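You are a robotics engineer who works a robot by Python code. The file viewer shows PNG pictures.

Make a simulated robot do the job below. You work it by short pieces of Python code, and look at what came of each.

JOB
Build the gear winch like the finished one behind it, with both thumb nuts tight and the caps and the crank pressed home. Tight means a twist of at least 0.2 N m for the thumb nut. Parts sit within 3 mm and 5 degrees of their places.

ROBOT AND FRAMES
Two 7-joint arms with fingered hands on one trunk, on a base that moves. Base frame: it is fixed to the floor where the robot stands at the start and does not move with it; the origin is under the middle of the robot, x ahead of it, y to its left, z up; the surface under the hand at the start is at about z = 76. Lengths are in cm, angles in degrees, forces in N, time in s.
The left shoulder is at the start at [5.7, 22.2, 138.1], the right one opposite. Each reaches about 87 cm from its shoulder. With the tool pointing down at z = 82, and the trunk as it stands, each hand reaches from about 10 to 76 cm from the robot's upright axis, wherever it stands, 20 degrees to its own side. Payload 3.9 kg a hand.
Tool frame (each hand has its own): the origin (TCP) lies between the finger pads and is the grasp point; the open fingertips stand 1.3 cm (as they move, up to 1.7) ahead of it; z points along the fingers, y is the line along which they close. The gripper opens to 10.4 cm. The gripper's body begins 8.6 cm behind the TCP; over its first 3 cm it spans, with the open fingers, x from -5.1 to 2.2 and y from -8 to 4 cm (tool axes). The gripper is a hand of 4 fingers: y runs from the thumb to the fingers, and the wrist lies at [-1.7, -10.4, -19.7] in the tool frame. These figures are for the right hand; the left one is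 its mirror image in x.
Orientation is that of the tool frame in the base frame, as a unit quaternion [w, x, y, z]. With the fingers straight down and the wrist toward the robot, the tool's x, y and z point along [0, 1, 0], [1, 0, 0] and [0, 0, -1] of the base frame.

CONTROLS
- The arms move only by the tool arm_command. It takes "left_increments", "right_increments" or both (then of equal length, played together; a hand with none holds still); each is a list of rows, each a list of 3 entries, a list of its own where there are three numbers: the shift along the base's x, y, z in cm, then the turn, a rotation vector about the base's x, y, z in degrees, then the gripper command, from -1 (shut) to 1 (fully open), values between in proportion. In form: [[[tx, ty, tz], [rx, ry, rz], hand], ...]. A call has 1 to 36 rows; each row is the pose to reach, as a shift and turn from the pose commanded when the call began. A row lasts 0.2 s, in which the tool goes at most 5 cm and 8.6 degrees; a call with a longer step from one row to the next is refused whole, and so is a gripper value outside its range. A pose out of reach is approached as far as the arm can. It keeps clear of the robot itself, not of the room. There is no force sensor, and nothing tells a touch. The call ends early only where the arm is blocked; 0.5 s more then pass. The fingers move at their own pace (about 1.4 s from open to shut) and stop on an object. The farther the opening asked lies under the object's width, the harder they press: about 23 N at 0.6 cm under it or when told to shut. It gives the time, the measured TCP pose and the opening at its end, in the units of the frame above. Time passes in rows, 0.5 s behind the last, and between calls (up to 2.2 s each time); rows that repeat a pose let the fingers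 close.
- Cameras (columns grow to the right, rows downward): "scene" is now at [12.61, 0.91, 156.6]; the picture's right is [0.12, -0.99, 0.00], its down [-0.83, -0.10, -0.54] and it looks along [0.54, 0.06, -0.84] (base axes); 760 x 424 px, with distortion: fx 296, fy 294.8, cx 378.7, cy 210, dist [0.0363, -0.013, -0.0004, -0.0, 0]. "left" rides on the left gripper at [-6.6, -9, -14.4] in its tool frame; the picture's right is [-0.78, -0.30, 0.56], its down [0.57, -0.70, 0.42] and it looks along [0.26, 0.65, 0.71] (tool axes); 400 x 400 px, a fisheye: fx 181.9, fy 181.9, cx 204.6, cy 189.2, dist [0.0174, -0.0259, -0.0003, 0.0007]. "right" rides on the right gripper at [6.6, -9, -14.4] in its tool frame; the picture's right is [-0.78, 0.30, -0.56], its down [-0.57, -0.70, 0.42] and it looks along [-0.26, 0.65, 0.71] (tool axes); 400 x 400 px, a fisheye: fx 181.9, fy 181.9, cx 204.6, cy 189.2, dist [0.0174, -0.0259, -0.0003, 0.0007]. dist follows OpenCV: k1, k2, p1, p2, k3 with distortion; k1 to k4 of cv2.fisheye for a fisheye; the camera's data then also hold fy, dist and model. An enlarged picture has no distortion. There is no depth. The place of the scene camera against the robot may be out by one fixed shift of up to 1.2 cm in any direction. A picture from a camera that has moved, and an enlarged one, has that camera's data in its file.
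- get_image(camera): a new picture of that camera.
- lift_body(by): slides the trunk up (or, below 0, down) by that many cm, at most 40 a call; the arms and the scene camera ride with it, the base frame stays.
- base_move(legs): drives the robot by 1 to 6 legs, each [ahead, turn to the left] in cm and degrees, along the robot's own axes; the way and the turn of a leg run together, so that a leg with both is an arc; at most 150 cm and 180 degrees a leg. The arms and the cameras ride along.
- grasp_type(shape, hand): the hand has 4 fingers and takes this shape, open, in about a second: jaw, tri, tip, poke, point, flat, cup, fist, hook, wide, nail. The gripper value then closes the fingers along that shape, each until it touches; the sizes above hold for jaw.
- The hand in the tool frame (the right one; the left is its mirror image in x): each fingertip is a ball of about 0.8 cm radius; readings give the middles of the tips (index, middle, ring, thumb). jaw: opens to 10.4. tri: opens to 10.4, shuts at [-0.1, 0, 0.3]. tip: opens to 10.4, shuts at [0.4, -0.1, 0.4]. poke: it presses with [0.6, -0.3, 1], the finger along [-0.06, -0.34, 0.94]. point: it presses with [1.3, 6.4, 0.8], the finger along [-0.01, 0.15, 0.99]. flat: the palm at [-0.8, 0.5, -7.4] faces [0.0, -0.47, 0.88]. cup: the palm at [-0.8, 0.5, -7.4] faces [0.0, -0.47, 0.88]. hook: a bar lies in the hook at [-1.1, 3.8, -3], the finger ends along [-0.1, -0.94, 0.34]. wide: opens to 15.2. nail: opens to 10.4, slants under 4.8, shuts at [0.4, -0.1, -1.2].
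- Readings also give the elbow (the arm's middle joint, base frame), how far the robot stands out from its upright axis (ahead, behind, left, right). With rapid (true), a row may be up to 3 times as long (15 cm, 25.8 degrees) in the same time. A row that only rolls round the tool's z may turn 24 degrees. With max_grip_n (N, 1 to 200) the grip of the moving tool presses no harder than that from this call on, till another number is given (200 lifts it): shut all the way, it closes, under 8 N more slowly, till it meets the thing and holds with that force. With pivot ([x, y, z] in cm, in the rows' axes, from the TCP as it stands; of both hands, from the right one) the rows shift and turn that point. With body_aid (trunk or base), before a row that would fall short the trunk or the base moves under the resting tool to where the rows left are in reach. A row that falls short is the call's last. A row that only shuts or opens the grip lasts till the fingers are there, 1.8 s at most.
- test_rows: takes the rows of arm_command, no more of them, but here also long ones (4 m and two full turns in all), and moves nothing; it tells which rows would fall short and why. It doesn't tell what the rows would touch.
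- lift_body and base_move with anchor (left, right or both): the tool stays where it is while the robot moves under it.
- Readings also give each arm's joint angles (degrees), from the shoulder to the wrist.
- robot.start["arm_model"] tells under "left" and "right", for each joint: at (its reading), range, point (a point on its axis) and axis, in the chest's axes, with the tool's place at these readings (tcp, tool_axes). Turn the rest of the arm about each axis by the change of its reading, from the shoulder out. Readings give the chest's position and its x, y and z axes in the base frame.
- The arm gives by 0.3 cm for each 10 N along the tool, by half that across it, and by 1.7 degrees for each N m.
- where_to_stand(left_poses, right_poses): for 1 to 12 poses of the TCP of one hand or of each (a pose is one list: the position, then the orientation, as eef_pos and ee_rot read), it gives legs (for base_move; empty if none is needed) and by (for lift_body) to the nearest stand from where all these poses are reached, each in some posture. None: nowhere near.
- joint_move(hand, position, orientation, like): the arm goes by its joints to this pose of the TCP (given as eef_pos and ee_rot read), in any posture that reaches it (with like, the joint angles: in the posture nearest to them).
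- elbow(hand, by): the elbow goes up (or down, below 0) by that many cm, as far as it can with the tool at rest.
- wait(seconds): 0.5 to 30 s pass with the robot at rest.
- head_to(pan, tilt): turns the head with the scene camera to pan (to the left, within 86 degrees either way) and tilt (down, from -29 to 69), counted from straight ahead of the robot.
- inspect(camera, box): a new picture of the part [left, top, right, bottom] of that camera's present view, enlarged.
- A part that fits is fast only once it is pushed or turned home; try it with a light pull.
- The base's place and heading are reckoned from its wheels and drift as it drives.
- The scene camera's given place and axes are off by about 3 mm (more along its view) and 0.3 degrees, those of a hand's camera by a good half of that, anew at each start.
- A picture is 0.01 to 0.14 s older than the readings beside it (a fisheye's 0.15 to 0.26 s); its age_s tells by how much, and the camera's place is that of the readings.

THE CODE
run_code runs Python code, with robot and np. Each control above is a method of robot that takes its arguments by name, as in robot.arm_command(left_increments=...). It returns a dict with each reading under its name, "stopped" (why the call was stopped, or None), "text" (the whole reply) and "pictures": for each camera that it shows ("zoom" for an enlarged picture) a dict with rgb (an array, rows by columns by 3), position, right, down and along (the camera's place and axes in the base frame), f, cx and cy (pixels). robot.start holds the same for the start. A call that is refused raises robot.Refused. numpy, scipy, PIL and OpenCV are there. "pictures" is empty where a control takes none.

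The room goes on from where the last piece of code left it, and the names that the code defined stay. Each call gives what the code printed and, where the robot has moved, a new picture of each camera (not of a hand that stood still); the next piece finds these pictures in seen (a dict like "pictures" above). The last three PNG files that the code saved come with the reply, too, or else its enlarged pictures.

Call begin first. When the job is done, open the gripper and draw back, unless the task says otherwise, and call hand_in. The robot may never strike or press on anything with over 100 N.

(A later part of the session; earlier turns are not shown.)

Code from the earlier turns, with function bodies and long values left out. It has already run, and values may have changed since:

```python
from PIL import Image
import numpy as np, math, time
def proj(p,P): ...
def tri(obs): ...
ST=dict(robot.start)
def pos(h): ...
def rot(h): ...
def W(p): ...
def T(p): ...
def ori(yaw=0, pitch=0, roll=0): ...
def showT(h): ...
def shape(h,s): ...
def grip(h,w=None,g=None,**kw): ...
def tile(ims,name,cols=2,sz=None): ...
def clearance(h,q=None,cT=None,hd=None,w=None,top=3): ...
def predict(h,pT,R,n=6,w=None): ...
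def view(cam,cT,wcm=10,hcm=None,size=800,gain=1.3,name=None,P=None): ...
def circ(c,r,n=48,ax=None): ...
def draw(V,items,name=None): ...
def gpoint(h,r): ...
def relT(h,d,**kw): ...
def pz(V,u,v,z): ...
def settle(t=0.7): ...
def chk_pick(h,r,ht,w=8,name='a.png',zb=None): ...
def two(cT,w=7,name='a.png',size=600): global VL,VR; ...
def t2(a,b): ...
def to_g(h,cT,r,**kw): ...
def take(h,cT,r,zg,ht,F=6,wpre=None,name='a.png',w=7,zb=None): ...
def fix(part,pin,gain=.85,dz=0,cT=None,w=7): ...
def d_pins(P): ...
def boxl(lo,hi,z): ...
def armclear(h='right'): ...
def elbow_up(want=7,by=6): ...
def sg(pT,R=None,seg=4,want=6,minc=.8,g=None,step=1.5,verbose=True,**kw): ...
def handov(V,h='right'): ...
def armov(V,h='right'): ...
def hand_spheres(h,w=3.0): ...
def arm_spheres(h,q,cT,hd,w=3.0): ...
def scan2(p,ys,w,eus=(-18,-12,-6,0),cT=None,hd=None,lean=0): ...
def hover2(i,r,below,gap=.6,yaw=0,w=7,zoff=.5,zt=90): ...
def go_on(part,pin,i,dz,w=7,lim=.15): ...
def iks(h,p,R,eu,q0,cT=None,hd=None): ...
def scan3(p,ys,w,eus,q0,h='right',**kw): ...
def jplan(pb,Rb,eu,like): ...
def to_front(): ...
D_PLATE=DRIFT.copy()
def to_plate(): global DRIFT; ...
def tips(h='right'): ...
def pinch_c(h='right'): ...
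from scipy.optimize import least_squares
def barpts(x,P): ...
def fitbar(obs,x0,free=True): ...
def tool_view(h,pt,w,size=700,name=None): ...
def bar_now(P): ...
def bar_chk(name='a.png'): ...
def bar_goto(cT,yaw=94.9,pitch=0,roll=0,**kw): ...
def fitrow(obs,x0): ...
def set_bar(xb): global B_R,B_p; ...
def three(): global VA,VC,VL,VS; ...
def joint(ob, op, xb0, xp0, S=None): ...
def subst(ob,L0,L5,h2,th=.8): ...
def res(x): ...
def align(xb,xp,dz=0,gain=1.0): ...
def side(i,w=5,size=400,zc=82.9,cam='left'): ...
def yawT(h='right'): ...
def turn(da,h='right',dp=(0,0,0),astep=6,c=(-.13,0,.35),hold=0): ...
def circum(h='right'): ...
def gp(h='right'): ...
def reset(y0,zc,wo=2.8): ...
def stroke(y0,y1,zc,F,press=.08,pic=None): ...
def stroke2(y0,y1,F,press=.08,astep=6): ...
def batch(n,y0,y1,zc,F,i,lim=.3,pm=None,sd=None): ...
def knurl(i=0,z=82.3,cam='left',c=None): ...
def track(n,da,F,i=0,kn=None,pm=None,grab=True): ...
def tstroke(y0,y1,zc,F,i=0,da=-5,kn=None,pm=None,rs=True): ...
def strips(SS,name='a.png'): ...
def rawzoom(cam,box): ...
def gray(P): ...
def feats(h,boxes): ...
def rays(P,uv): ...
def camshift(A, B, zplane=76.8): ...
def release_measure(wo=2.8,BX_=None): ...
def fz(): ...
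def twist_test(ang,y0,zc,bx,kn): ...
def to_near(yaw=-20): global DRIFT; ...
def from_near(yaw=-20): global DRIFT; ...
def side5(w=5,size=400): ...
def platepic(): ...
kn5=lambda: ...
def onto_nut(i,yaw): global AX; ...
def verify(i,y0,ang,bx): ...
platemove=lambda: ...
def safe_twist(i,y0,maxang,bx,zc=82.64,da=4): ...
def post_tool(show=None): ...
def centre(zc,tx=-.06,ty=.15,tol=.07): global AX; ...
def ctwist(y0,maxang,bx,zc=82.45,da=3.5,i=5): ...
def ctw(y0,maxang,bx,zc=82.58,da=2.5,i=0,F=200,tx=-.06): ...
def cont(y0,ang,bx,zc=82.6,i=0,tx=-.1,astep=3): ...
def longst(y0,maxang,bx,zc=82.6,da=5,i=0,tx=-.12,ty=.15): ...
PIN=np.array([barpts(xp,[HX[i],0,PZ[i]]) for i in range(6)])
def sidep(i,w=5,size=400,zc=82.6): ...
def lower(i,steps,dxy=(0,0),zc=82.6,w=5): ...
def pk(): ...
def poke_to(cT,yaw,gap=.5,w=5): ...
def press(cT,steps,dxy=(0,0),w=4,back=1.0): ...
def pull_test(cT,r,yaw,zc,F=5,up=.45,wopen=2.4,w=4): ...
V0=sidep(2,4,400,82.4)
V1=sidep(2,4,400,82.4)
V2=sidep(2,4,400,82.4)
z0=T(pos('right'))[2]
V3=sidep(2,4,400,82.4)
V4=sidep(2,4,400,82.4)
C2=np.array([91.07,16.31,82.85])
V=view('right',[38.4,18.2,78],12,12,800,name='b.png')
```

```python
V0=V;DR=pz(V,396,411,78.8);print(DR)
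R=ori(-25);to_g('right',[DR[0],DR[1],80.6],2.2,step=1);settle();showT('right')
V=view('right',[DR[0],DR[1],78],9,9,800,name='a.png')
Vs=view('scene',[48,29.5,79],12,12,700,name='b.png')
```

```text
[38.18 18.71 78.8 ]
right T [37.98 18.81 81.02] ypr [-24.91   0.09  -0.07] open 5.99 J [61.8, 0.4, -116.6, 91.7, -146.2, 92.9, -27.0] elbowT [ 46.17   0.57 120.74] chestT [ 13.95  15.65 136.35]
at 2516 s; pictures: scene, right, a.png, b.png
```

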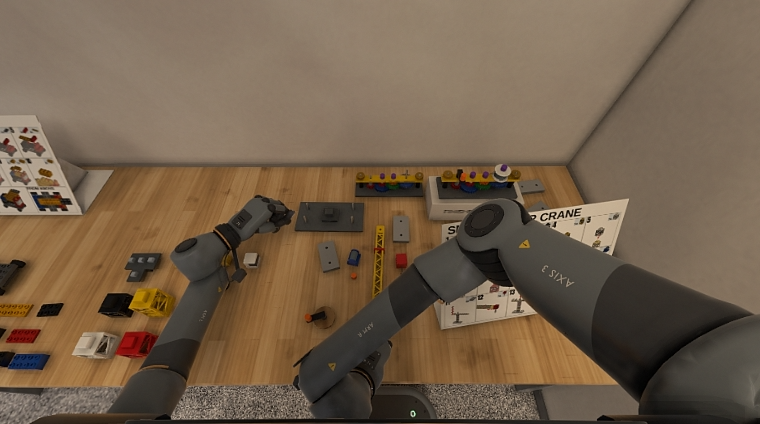

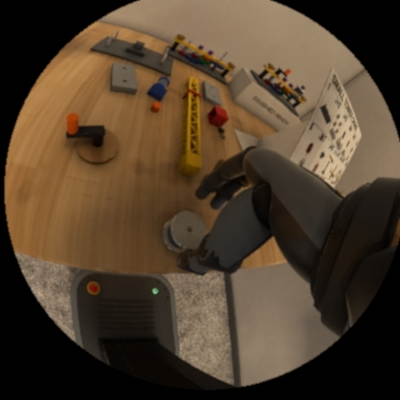

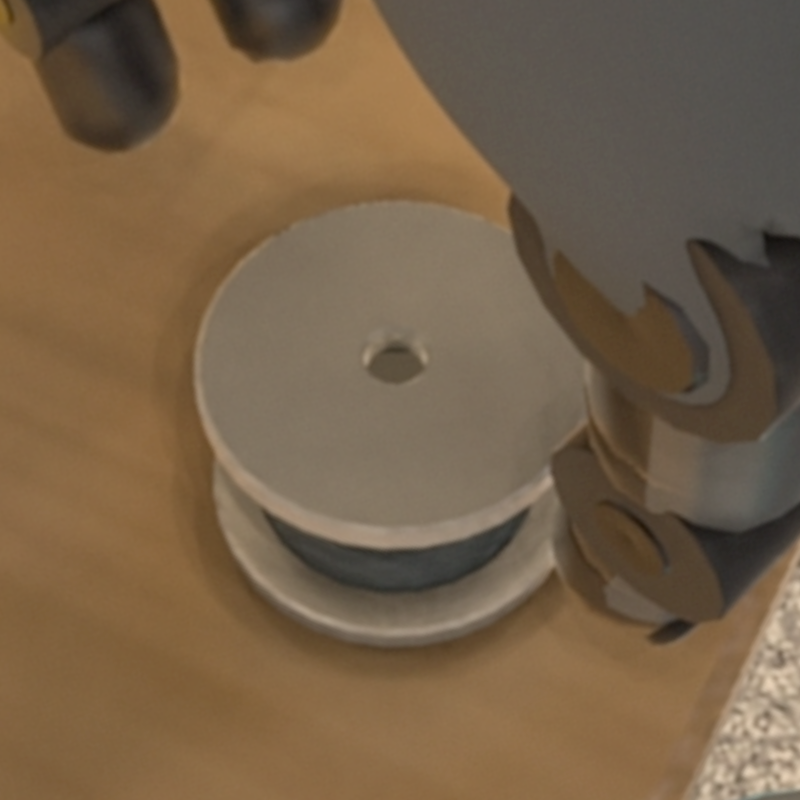

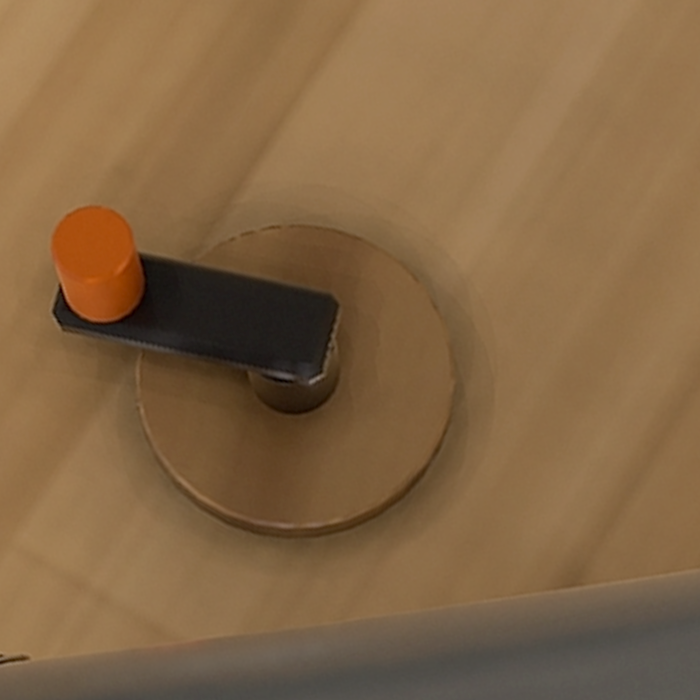

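```python
def ext(V,c,r):
    p=proj(V,W(circ(c,r))) ;p=np.array(p);return p[:,0].min(),p[:,1].min(),p[:,1].max()
def resd(x):
    u,v,zt,r,th=x
    a=ext(V,[u,v,zt],r);b=ext(V,[u,v,zt-th],r);c=ext(V,[u,v,76.0],r);h=np.ravel(proj(V,W([u,v,zt])))
    return [a[0]-195,a[1]-200,a[2]-527,b[2]-548,c[2]-646,h[0]-395,h[1]-354]
s=least_squares(resd,[DR[0],DR[1],78.8,2.2,.35],diff_step=1e-4);print(s.x,s.fun.round(1))
X,e=tri([(V0,396,411),(V,395,354)]);print(T(X),e)
```

```text
[38.26 18.69 78.84  2.15  0.44] [ 1.2 -0.8  0.7 -0.   0.  -1.2 -0. ]
[38.13 18.85 79.15] [0.02, 0.02]
at 2516 s; pictures: none, as the robot has not moved
```

```python
grip('right',5.4)
take('right',[38.22,18.72],2.15,78.65,2.88,F=7,wpre=4.9,name='a.png',w=9)
relT('right',[0,0,2.5],step=.5);settle(1.0);print(ST['right_opening'],ST['right_fingertips'])
g=gpoint('right',2.15);V=view('right',g+[0,0,-.8],9,9,700)
draw(V,[(circ(g+[0,0,.25],2.15),(0,255,0)),(circ(g+[0,0,-2.6],2.15),(0,255,255))],'b.png')
```

```text
residual [-0.17 -0.14 -0.01]
residual [ 0.06  0.12 -0.04]
gpoint [38.16 18.6  78.69] px [399.5  352.66]
open 3.41 [[0.88, 2.48, 0.44], [-1.11, 2.47, 0.36], [-3.0, -0.71, -6.19], [-0.02, -2.75, 0.32]]
gpoint [38.15 18.59 78.69] px [399.5  352.61]
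3.41 [[0.88, 2.48, 0.44], [-1.11, 2.47, 0.36], [-3.02, -0.41, -6.59], [-0.02, -2.75, 0.32]]
at 2526 s; pictures: scene, right, a.png, b.png
```

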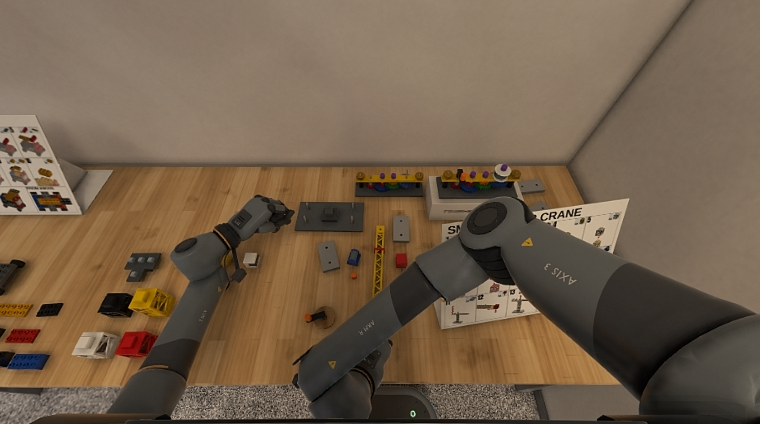

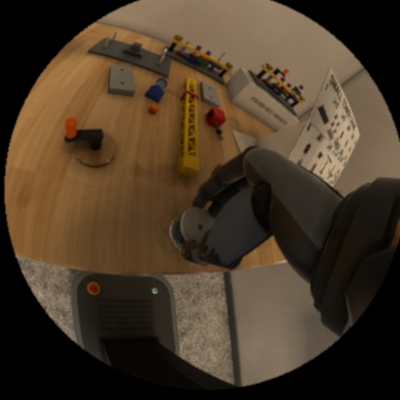

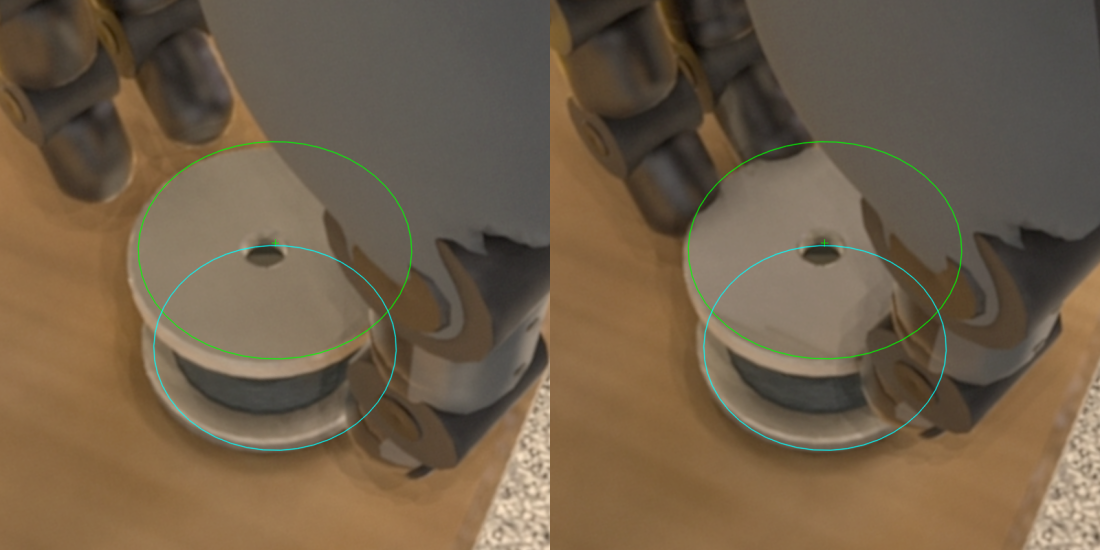

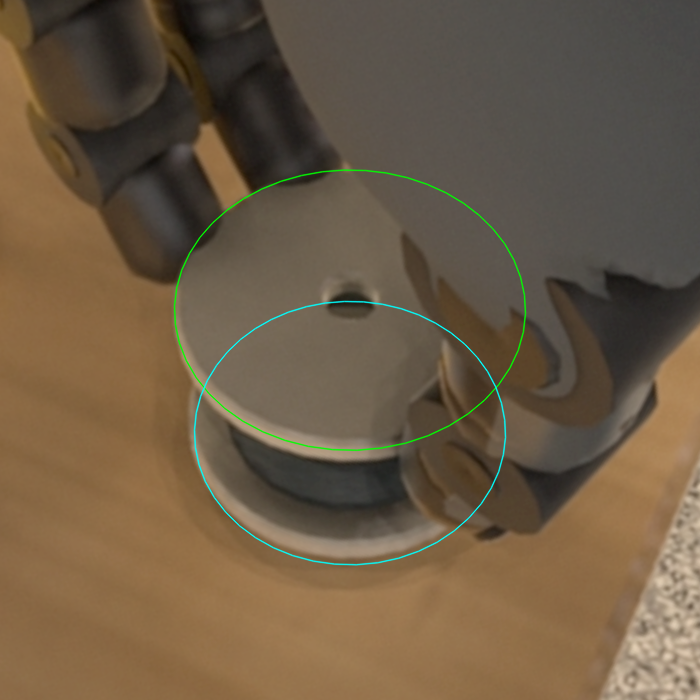

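```python
sg([40,18,92],ori(-22),seg=6,step=1.8,verbose=False);sg([52,16,101],ori(-20),seg=6,step=2.2,verbose=False)
from_near();print(ST['right_opening'])
hover2(4,2.15,2.7,gap=.8,yaw=0,w=8,zoff=1.0,zt=95)
```

```text
arm-sheet [24.3, 22.9, 22.5] [(10.8, 'sheet', 'hand10'), (23.7, 'model', 'hand4'), (24.9, 'ped', 'hand1')]
[35.66 15.93  1.4 ]
left T [91.16 41.3  86.52] ypr [-38.41  45.33   0.05] open 0.0 J [-1.7, 18.9, -0.2, 66.2, -57.9, 48.6, 64.5] elbowT [ 43.64  47.77 104.11] chestT [ 35.5   16.02 131.39]
right T [87.66 15.32 99.97] ypr [-20.03   0.07   0.09] open 3.46 J [94.3, 38.8, -99.5, 100.3, -121.8, 74.7, -67.9] elbowT [ 73.42 -11.72 137.35] chestT [ 35.5   16.02 131.39]
3.46
right T [91.17  8.19 89.36] ypr [-0.07 -0.13  0.34] open 3.55 J [83.7, 45.6, -107.8, 94.9, -137.5, 48.2, -82.7] elbowT [ 71.9  -17.   132.68] chestT [ 35.56  16.02 131.21]
[(7.5, 'back', 'hand6'), (7.9, 'ped', 'hand2'), (8.4, 'model', 'hand11')]
cams [74.11 46.26 90.4 ] [ 82.33  14.56 103.96]
at 2542 s; pictures: scene, right, left, a.png
```

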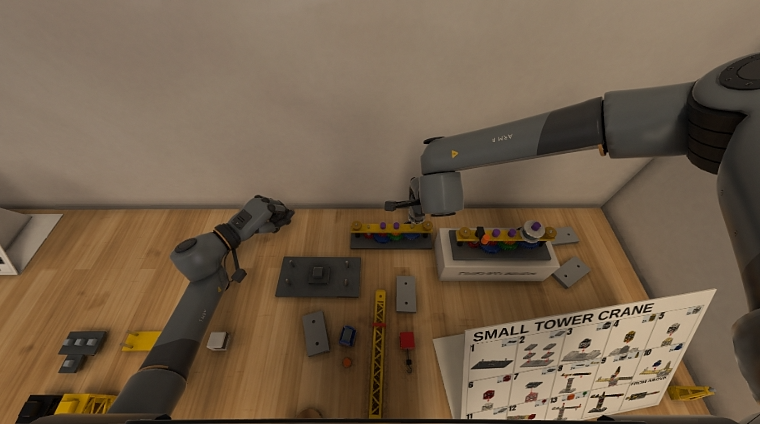

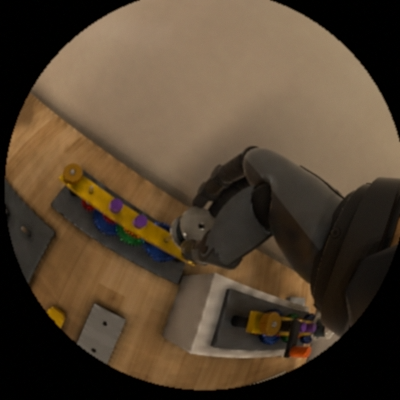

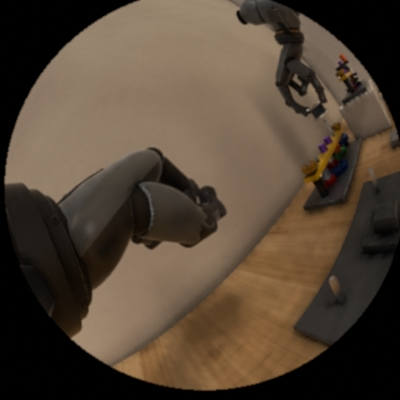

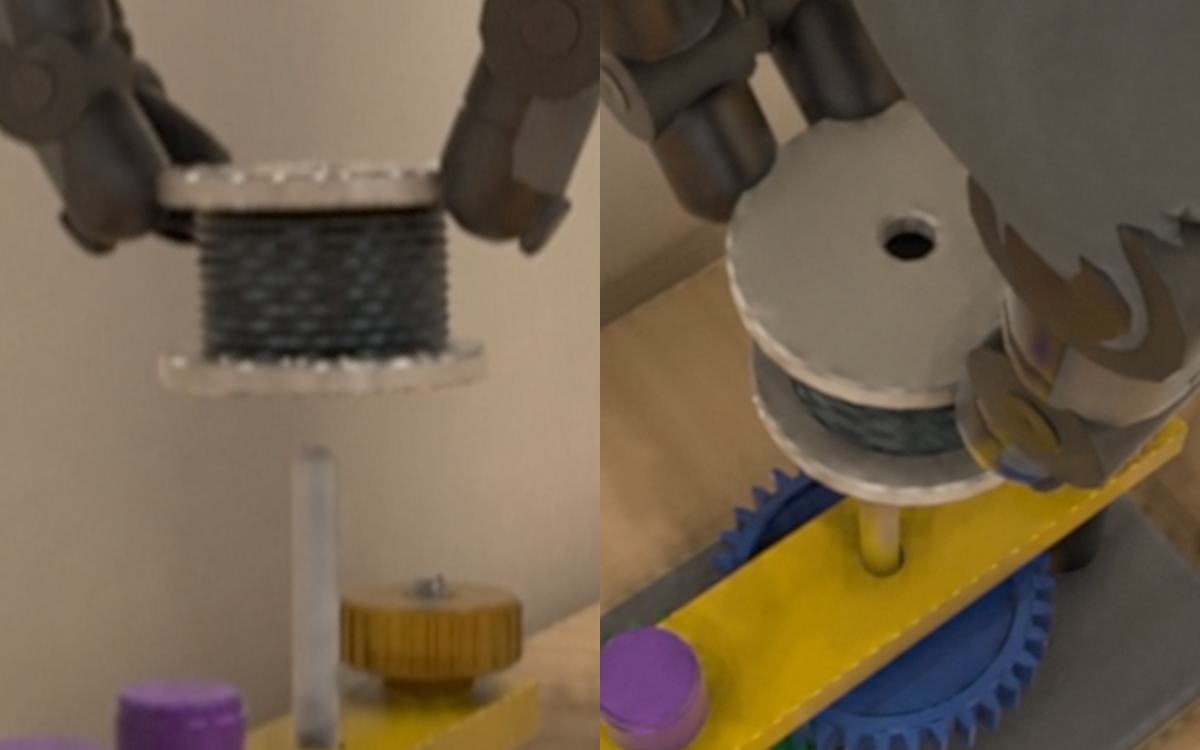

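```python
top,e1=t2((320,168),(908,236));pb,e2=t2((316,745),(880,558));bot,e3=t2((322.5,380),(913,385));print(top,e1,pb,e2,bot,e3)
part=(top+bot)/2*.4+bot*.6
fix(part,pb,gain=.9,dz=-.35,cT=PIN[4]+[0,0,0],w=7)
```

```text
[91.08  7.95 89.35] 0.14 [90.85  8.62 81.69] 0.15 [90.88  8.1  86.5 ] 0.04
offset [-0.07  0.55  0.  ]
moved [-0.09  0.5  -0.29]
cams [74.11 46.26 90.4 ] [ 82.04  15.03 103.66]
at 2544 s; pictures: scene, right, a.png
```

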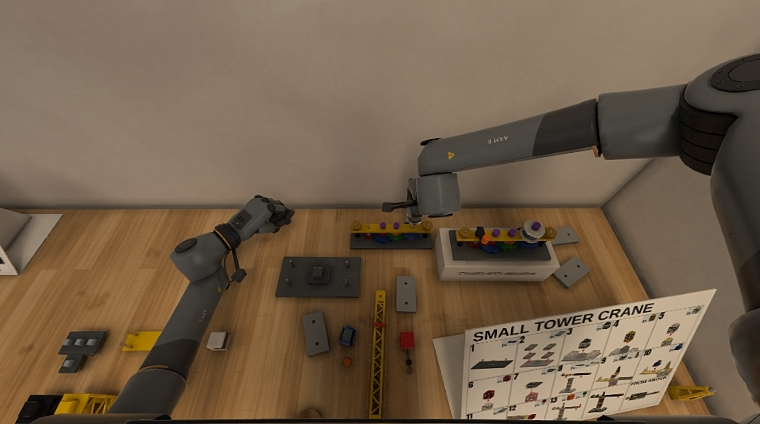

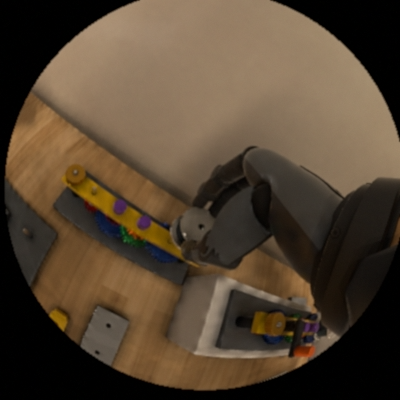

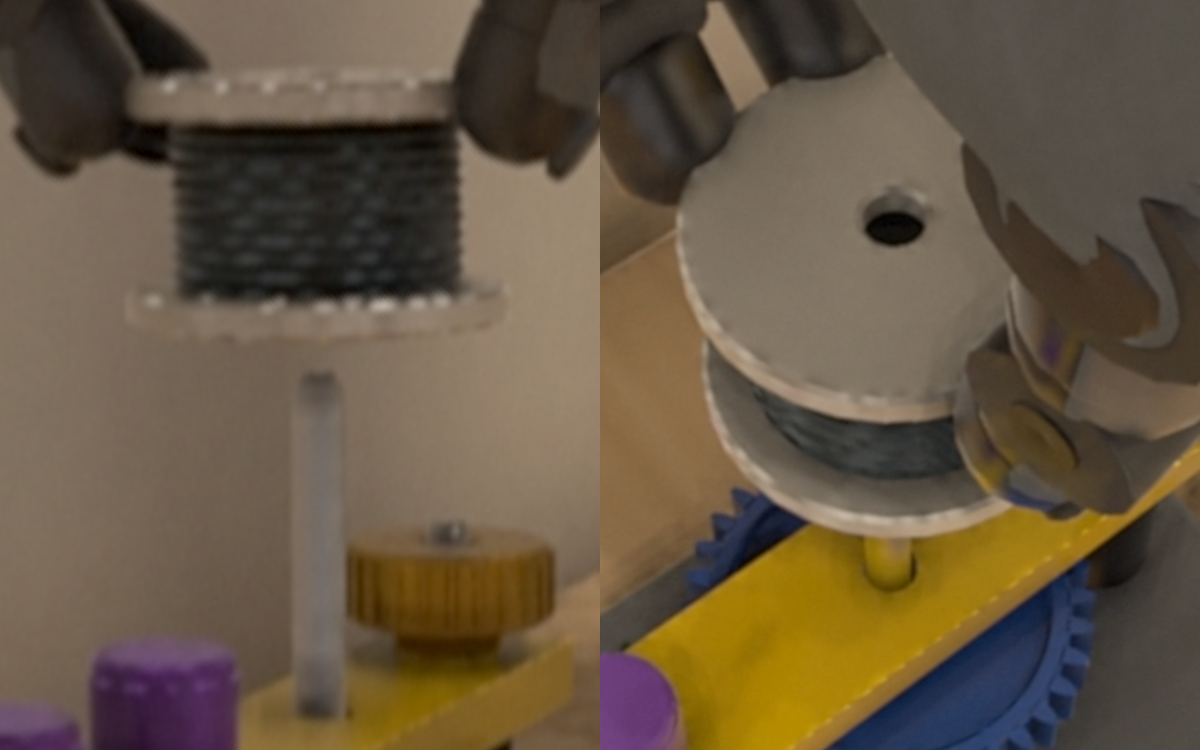

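```python
relT('right',[-.05,.11,0],nmin=2);settle(.5)
PIN[4][:2]=[90.85,8.62]
lower(4,(.8,.6),zc=85.6,w=7)
```

```text
0.8 -0.79 [90.94  8.91 88.25] 3.49
1.4 -1.37 [90.95  8.99 87.67] 3.44
at 2550 s; pictures: scene, right, a.png
```

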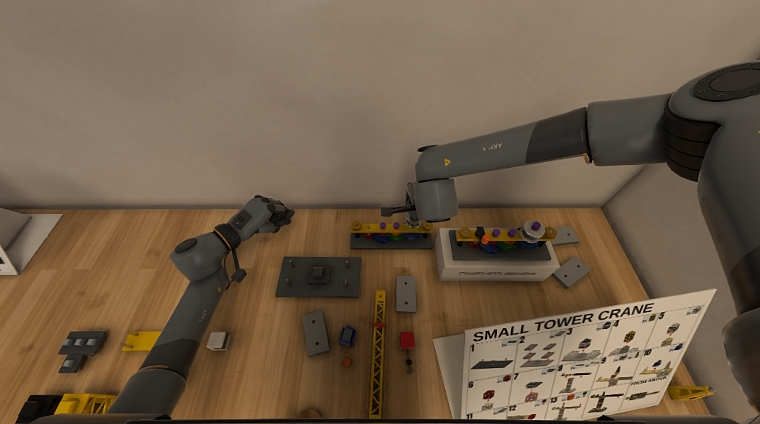

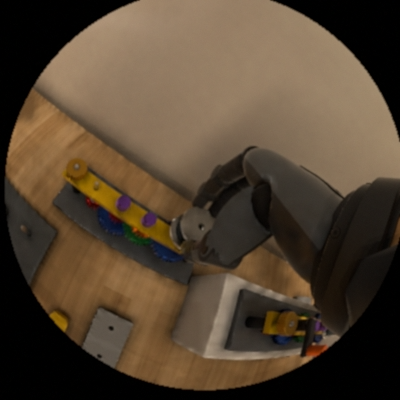

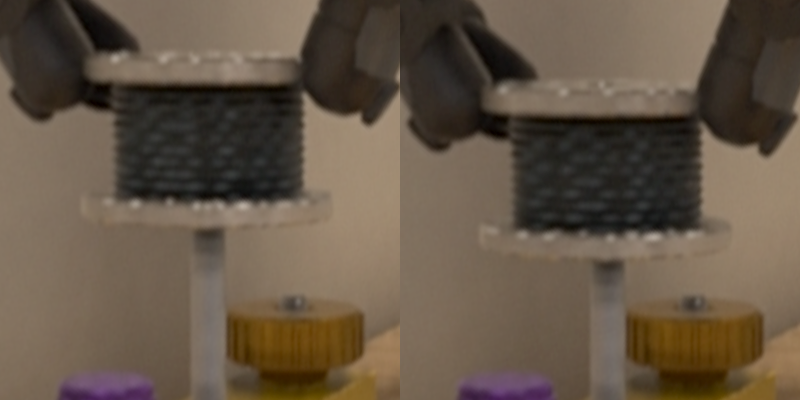

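```python
print(predict('right',T(pos('right'))+[0,0,-3.2],rot('right')))
lower(4,(1.0,1.0,1.0),zc=84,w=8)
```

```text
(((5.6, 'ped', 'hand11'), 0.0), 0.0, array([  78.,   40., -108.,   88., -142.,   47.,  -80.]))
1.0 -0.99 [90.88  8.85 86.68] 3.48
2.0 -1.99 [90.97  8.91 85.68] 3.33
3.0 -2.89 [91.03  8.91 84.78] 3.46
at 2558 s; pictures: scene, right, a.png
```

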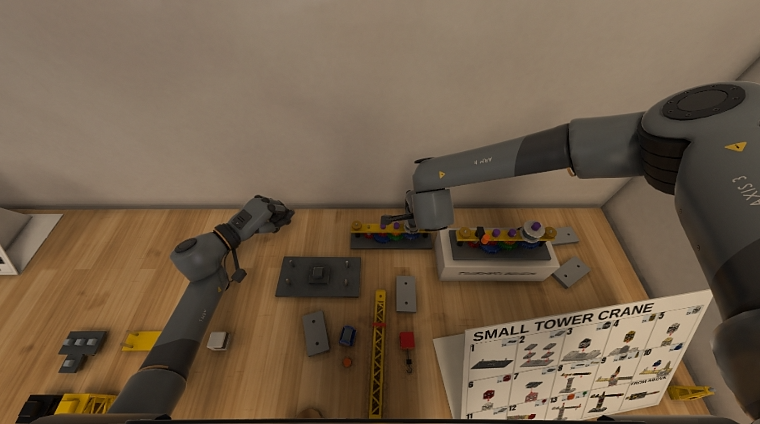

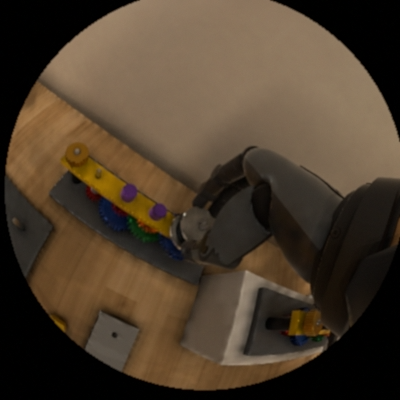

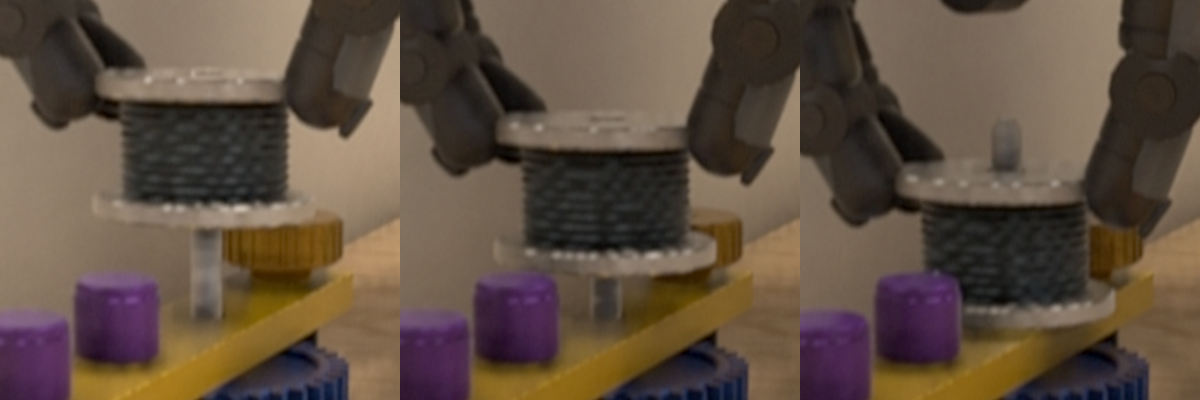

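```python
relT('right',[0,0,-.1],nmin=2);grip('right',5.2);settle();relT('right',[0,0,9],step=1.5);settle()
view('left',[91,9.5,83.5],10,7,800,name='b.png')
grip('right',2.6)
to_front();DRIFT=np.array([0,1.1,0]) if len(D_PLATE)==3 else np.array([0,1.1])
sg([39.7,-41.2,92],ori(-80),seg=6,step=2.5);sg([39.6,-41.3,83],ori(-80),seg=5,step=2);settle();showT('right')
V=view('right',[39.8,-42.3,77.2],14,14,800,name='a.png')
```

```text
[13.81 15.59  0.9 ]
right T [ 66.57 -12.69 111.8 ] ypr [-60.07  -0.22  -0.28] open 2.62 J [97.9, 78.6, -105.3, 110.5, -112.7, 82.1, -64.3] elbowT [ 39.91 -27.81 146.91] chestT [ 14.25  15.63 136.21]
arm-sheet [25.3, 26.3, 27.5, 29.2] [(11.3, 'rwall', 'elbow'), (14.0, 'sheet', 'hand0'), (28.8, 'tower', 'hand1')]
arm-sheet [28.3, 27.9, 27.6] [(11.9, 'rwall', 'elbow'), (18.8, 'sheet', 'hand0'), (20.7, 'tower', 'hand0')]
right T [ 42.69 -34.13 103.79] ypr [-84.87   0.2   -0.26] open 2.62 J [87.0, 128.7, -122.5, 130.8, -134.3, 70.8, -61.0] elbowT [ 15.29 -33.04 145.48] chestT [ 13.8   15.72 136.45]
arm-sheet [26.0, 24.4, 22.8] [(6.2, 'rwall', 'hand9'), (12.2, 'tower', 'hand0'), (16.9, 'sheet', 'hand0')]
arm-sheet [19.8, 17.3] [(5.7, 'rwall', 'hand9'), (10.4, 'tower', 'hand5'), (12.7, 'stand', 'hand0')]
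right T [ 39.4  -41.47  82.97] ypr [-79.88  -0.     0.  ] open 2.62 J [52.1, 88.7, -121.7, 98.0, -153.6, 44.4, -24.7] elbowT [ 31.66 -34.04 136.71] chestT [ 13.82  15.6  136.02]
at 2586 s; pictures: scene, right, left, b.png, a.png
```

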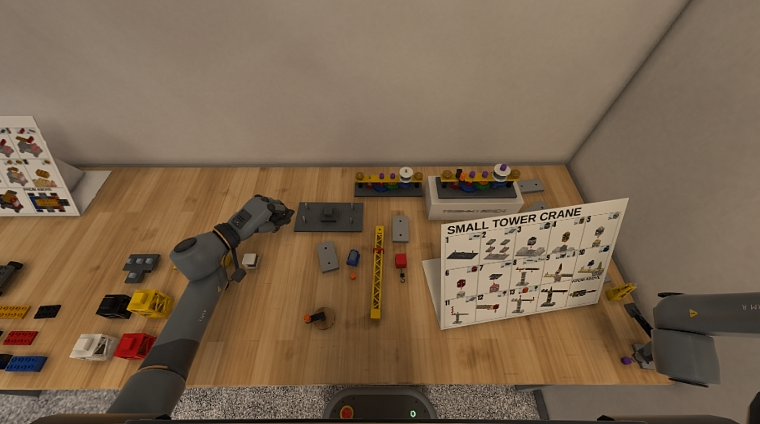

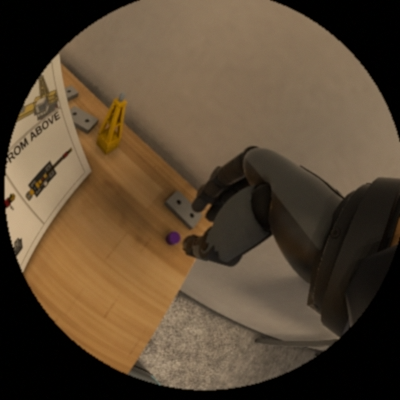

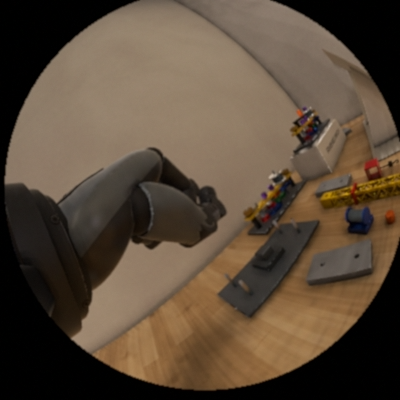

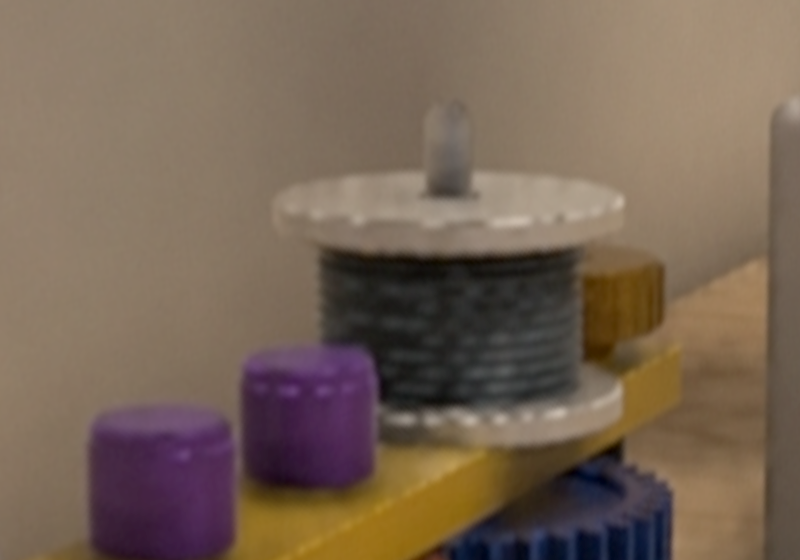

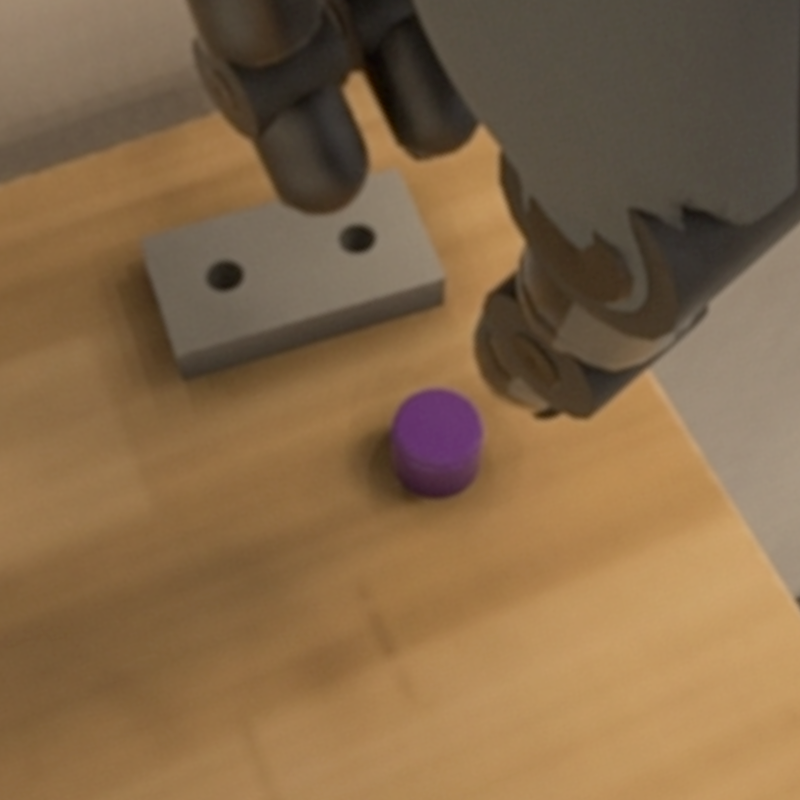

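```python
CC_=pz(V,437,427,77.33);blk=np.array([pz(V,u,v,76.65) for u,v in [(177,360),(445,278),(400,170),(142,241)]]);print(CC_,blk)
e=blk[1]-blk[0];n=np.array([e[1],-e[0]])/np.linalg.norm(e[:2]);print('dist',abs((CC_-blk[0])[:2]@n),np.degrees(np.arctan2(n[1],n[0])))
for y in (-80,-60,-45,-30):
    q,e_,ez,cT,hd=iks('right',[CC_[0],CC_[1],77.3],ori(y),134,np.array(ST['right_joint angles']));print(y,round(ez,1),round(e_,2),np.round(q),clearance('right',q,cT,hd,2.4,3))
```

```text
[ 39.44 -41.48  77.33] [[ 43.14 -44.89  76.65]
 [ 37.88 -44.72  76.65]
 [ 37.69 -47.46  76.65]
 [ 42.96 -47.72  76.65]]
dist 3.2844193108672823 88.12731083936784
-80 131.5 0.01 [  52.   74. -129.   86. -154.   41.  -13.] [(5.8, 'rwall', 'hand9'), (10.3, 'tower', 'hand5'), (11.2, 'sheet', 'hand3')]
-60 116.0 0.8 [ -36.   32.   19.   86. -162.   35. -133.] [(4.5, 'rwall', 'hand9'), (9.4, 'tower', 'hand5'), (10.4, 'sheet', 'hand3')]
-45 123.7 0.07 [ -37.   58.   -3.   84. -162.   23. -111.] [(4.7, 'rwall', 'hand9'), (9.0, 'tower', 'hand5'), (9.7, 'sheet', 'hand3')]
-30 126.6 0.03 [ -34.   69.  -15.   81. -162.    9. -110.] [(4.8, 'rwall', 'hand9'), (8.9, 'tower', 'hand5'), (9.2, 'stand', 'hand3')]
at 2586 s; pictures: none, as the robot has not moved
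```

```python
grip('right',2.15)
to_g('right',[CC_[0],CC_[1],80],.78,step=1);settle()
to_g('right',[CC_[0],CC_[1],78.5],.78,step=.6);settle();showT('right')
V=chk_pick('right',.78,1.33,7)
```

```text
right T [ 39.54 -41.17  78.91] ypr [-79.88  -0.     0.  ] open 2.06 J [47.0, 80.3, -119.7, 90.0, -154.1, 43.4, -20.7] elbowT [ 33.52 -32.94 132.87] chestT [ 13.82  15.6  136.02]
gpoint [ 39.42 -41.34  78.56] px [399.5  373.16]
at 2591 s; pictures: scene, right, a.png
```

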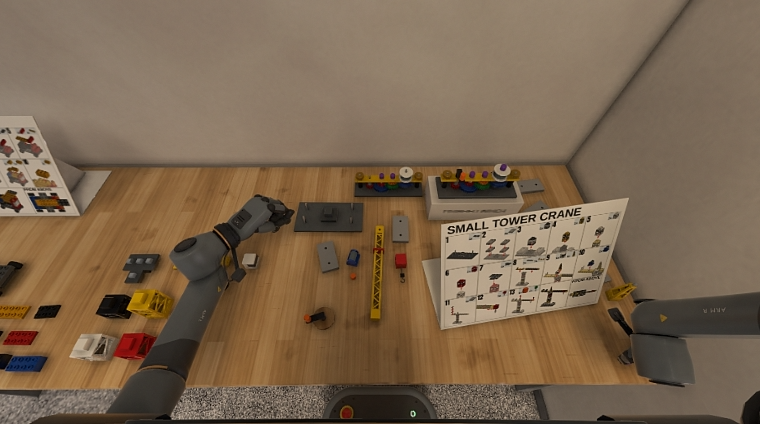

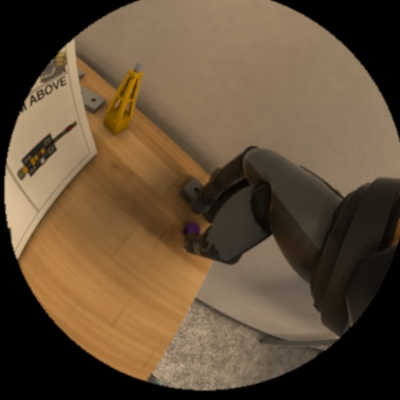

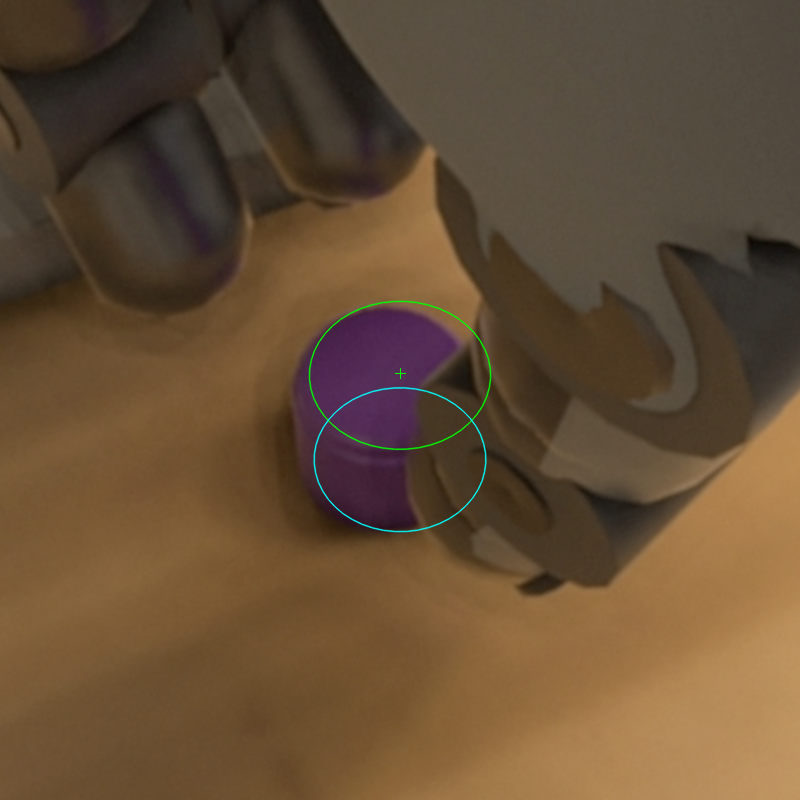

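```python
CC_=pz(V,383,379,77.33);print(CC_)
take('right',CC_,.78,76.99,1.3,F=7,wpre=None,name='b.png',w=7)
relT('right',[0,0,3],step=.7);settle();print(ST['right_opening'],ST['right_fingertips'])
assert .3<ST['right_opening']<1.1
sg([42,-38,92],ori(-82),seg=6,step=2.2,verbose=False)
to_plate();print(ST['right_opening'])
hover2(4,.78,0.95,gap=.7,yaw=5,w=6,zoff=.6,zt=94)
```

```text
[ 39.57 -41.35  77.33]
residual [ 0.   -0.07 -0.03]
gpoint [ 39.57 -41.28  77.02] px [399.5  372.53]
open 0.77 [[0.87, 0.88, 0.4], [-1.13, 1.0, 0.33], [-3.0, -0.57, -6.19], [0.03, -1.27, 0.3]]
gpoint [ 39.59 -41.4   76.9 ] px [399.5 372.3]
0.77 [[0.87, 0.88, 0.4], [-1.13, 1.0, 0.33], [-2.99, -0.48, -6.35], [0.03, -1.27, 0.3]]
arm-sheet [27.2, 26.0, 25.4, 24.7] [(7.7, 'sheet', 'hand1'), (14.9, 'rwall', 'elbow'), (21.1, 'model', 'hand0')]
[35.31 16.32  1.  ]
left T [91.29 40.84 86.42] ypr [-38.64  45.23   0.21] open 0.0 J [-1.9, 19.1, -0.3, 66.8, -57.9, 48.4, 64.9] elbowT [ 43.92  47.85 103.98] chestT [ 35.37  16.07 131.03]
arm-sheet [24.8, 23.3, 22.2] [(9.9, 'model', 'hand1'), (10.8, 'back', 'hand5'), (14.6, 'ped', 'hand1')]
0.74
right T [90.67  8.87 87.56] ypr [ 4.74  0.16 -0.02] open 0.73 J [70.6, 47.8, -94.2, 94.4, -143.3, 50.0, -95.2] elbowT [ 69.95 -19.37 127.1 ] chestT [ 35.55  16.07 131.04]
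[(7.2, 'ped', 'hand1'), (8.3, 'model', 'hand11'), (8.4, 'back', 'hand9')]
cams [74.29 46.19 90.33] [ 81.21  14.43 102.  ]
at 2621 s; pictures: scene, right, left, b.png, a.png
```

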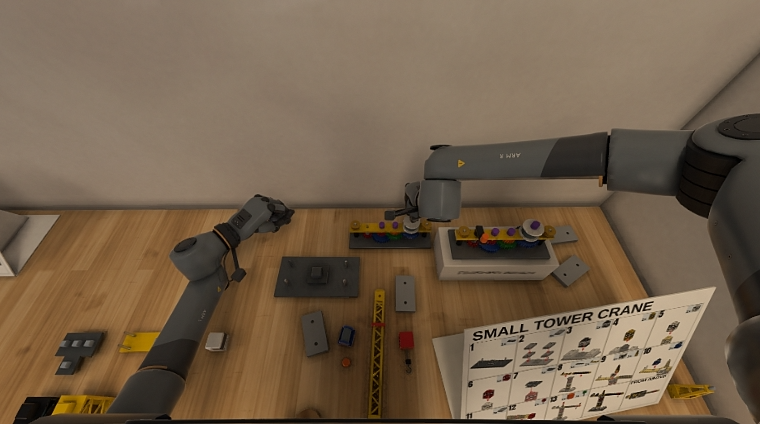

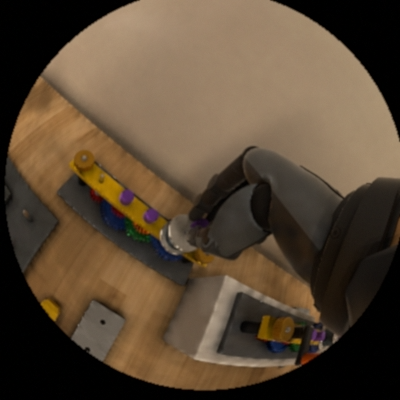

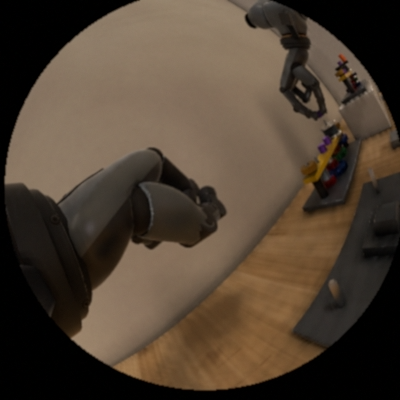

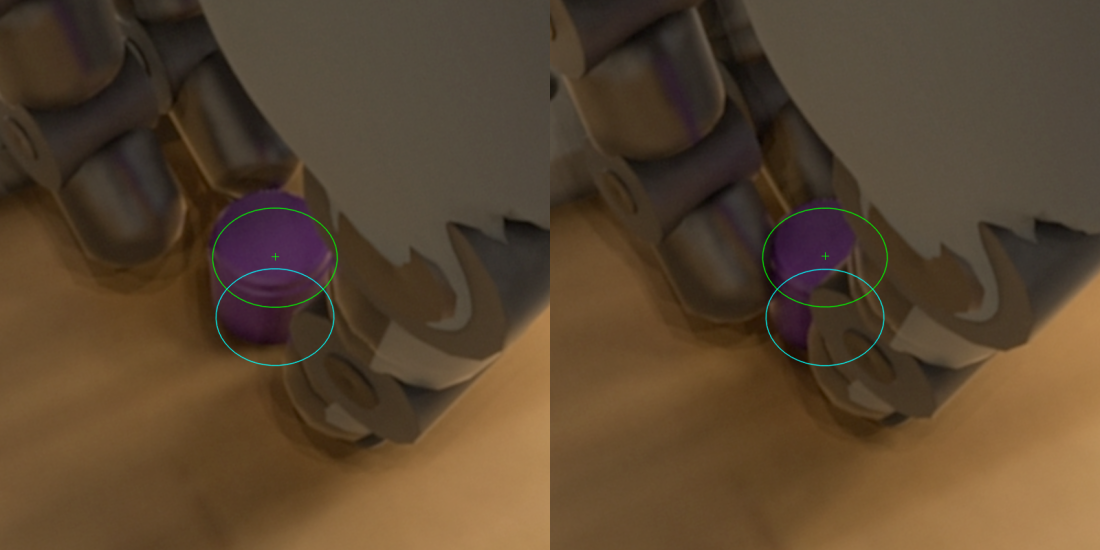

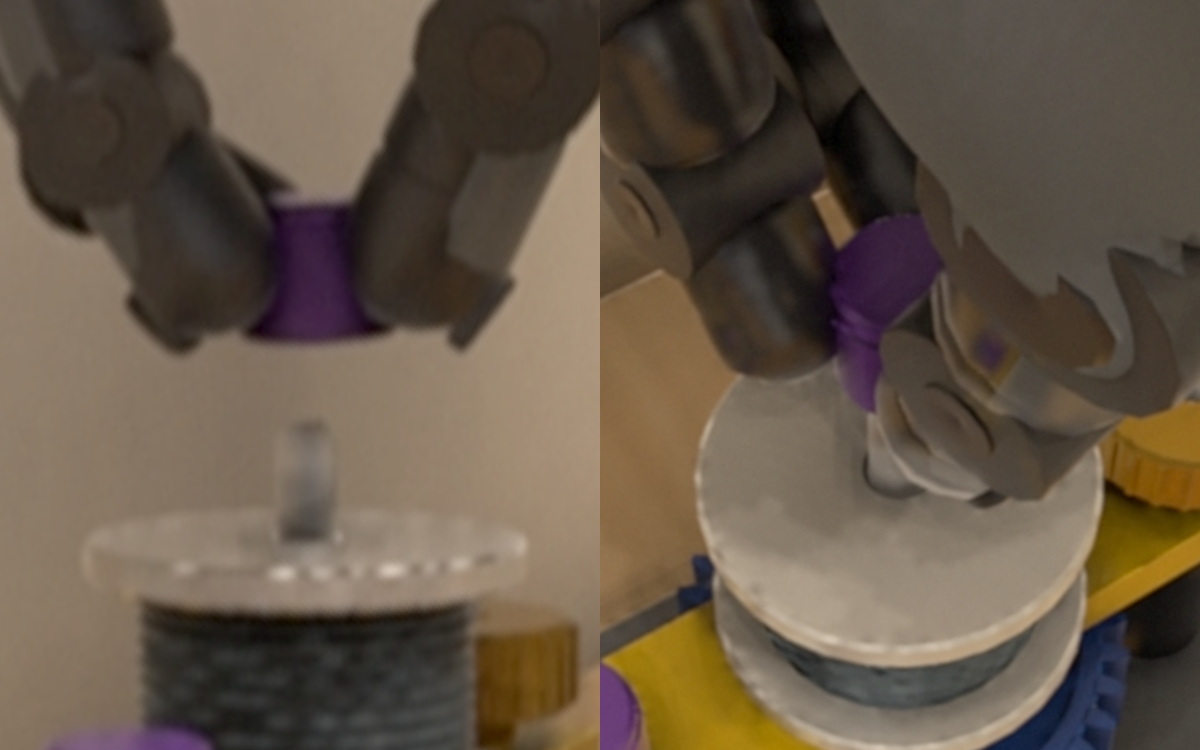

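```python
showT('right')
```

```text
right T [90.67  8.87 87.56] ypr [ 4.74  0.16 -0.02] open 0.73 J [70.6, 47.8, -94.2, 94.4, -143.3, 50.0, -95.2] elbowT [ 69.95 -19.37 127.1 ] chestT [ 35.55  16.07 131.04]
at 2621 s; pictures: none, as the robot has not moved
```

```python
relT('right',[.05,.08,-.45],step=.12);settle();showT('right');two(PIN[4]+[0,0,.3],5)
```

```text
right T [90.8   8.84 87.16] ypr [ 4.74  0.16 -0.02] open 0.73 J [70.3, 47.4, -94.3, 93.7, -143.7, 49.7, -95.1] elbowT [ 69.85 -19.34 126.83] chestT [ 35.55  16.07 131.04]
cams [74.28 46.19 90.32] [ 81.35  14.42 101.67]
at 2623 s; pictures: scene, right, a.png
```

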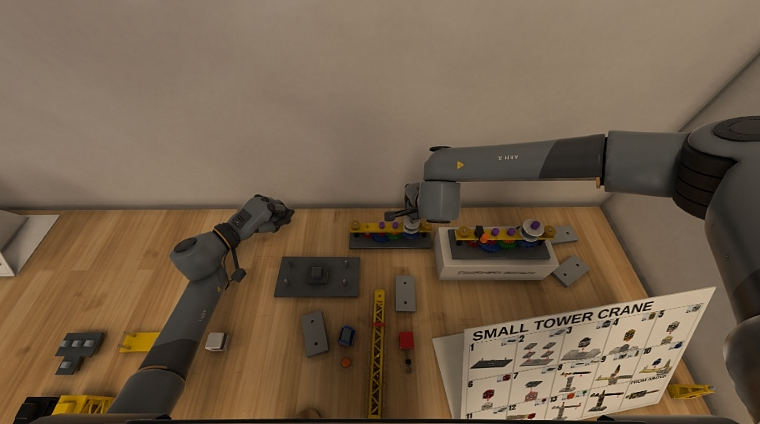

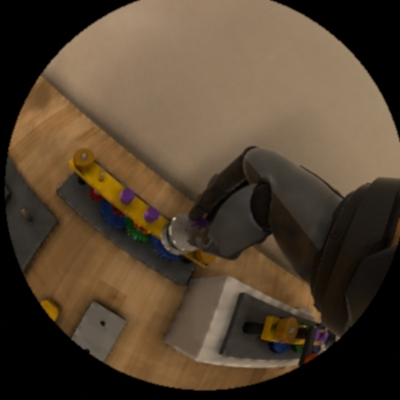

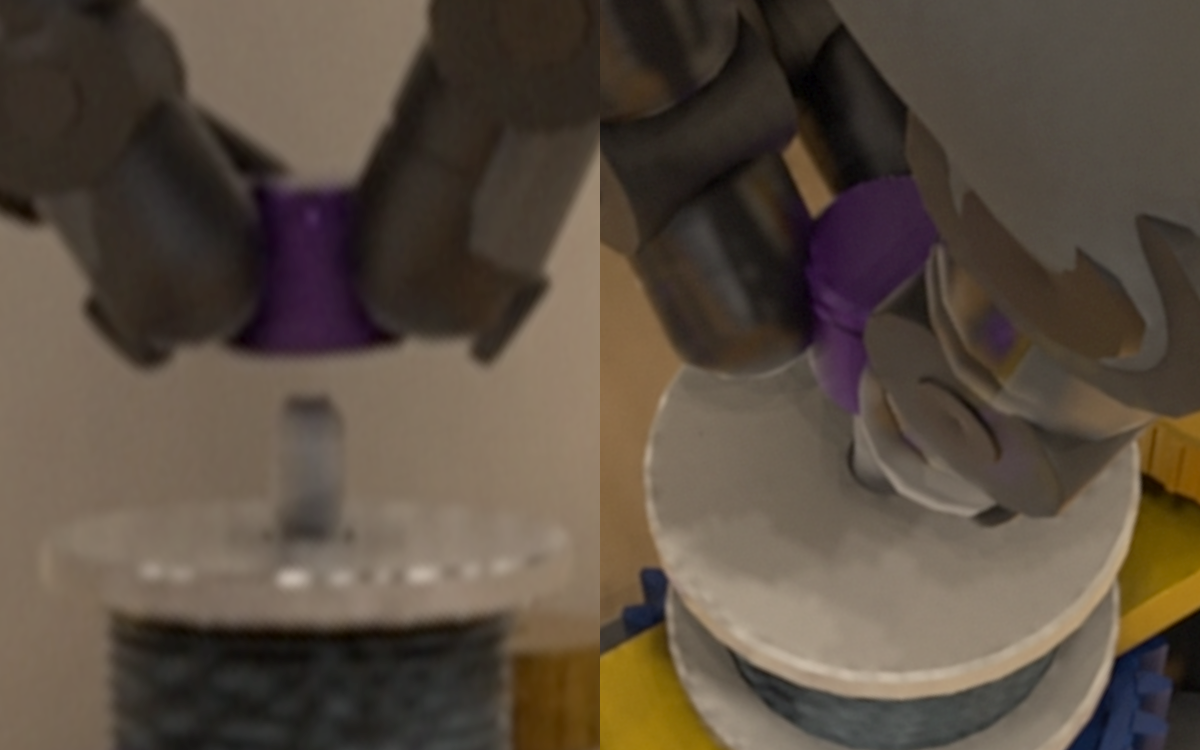

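```python
relT('right',[-.07,.2,-.1],step=.12);settle();showT('right');two(PIN[4]+[0,0,.3],5)
```

```text
right T [90.72  9.14 87.23] ypr [ 4.74  0.16 -0.02] open 0.73 J [70.2, 46.9, -94.2, 93.5, -143.8, 49.9, -94.9] elbowT [ 69.96 -19.16 126.83] chestT [ 35.55  16.07 131.04]
cams [74.28 46.19 90.32] [ 81.32  14.75 101.5 ]
at 2624 s; pictures: scene, a.png
```

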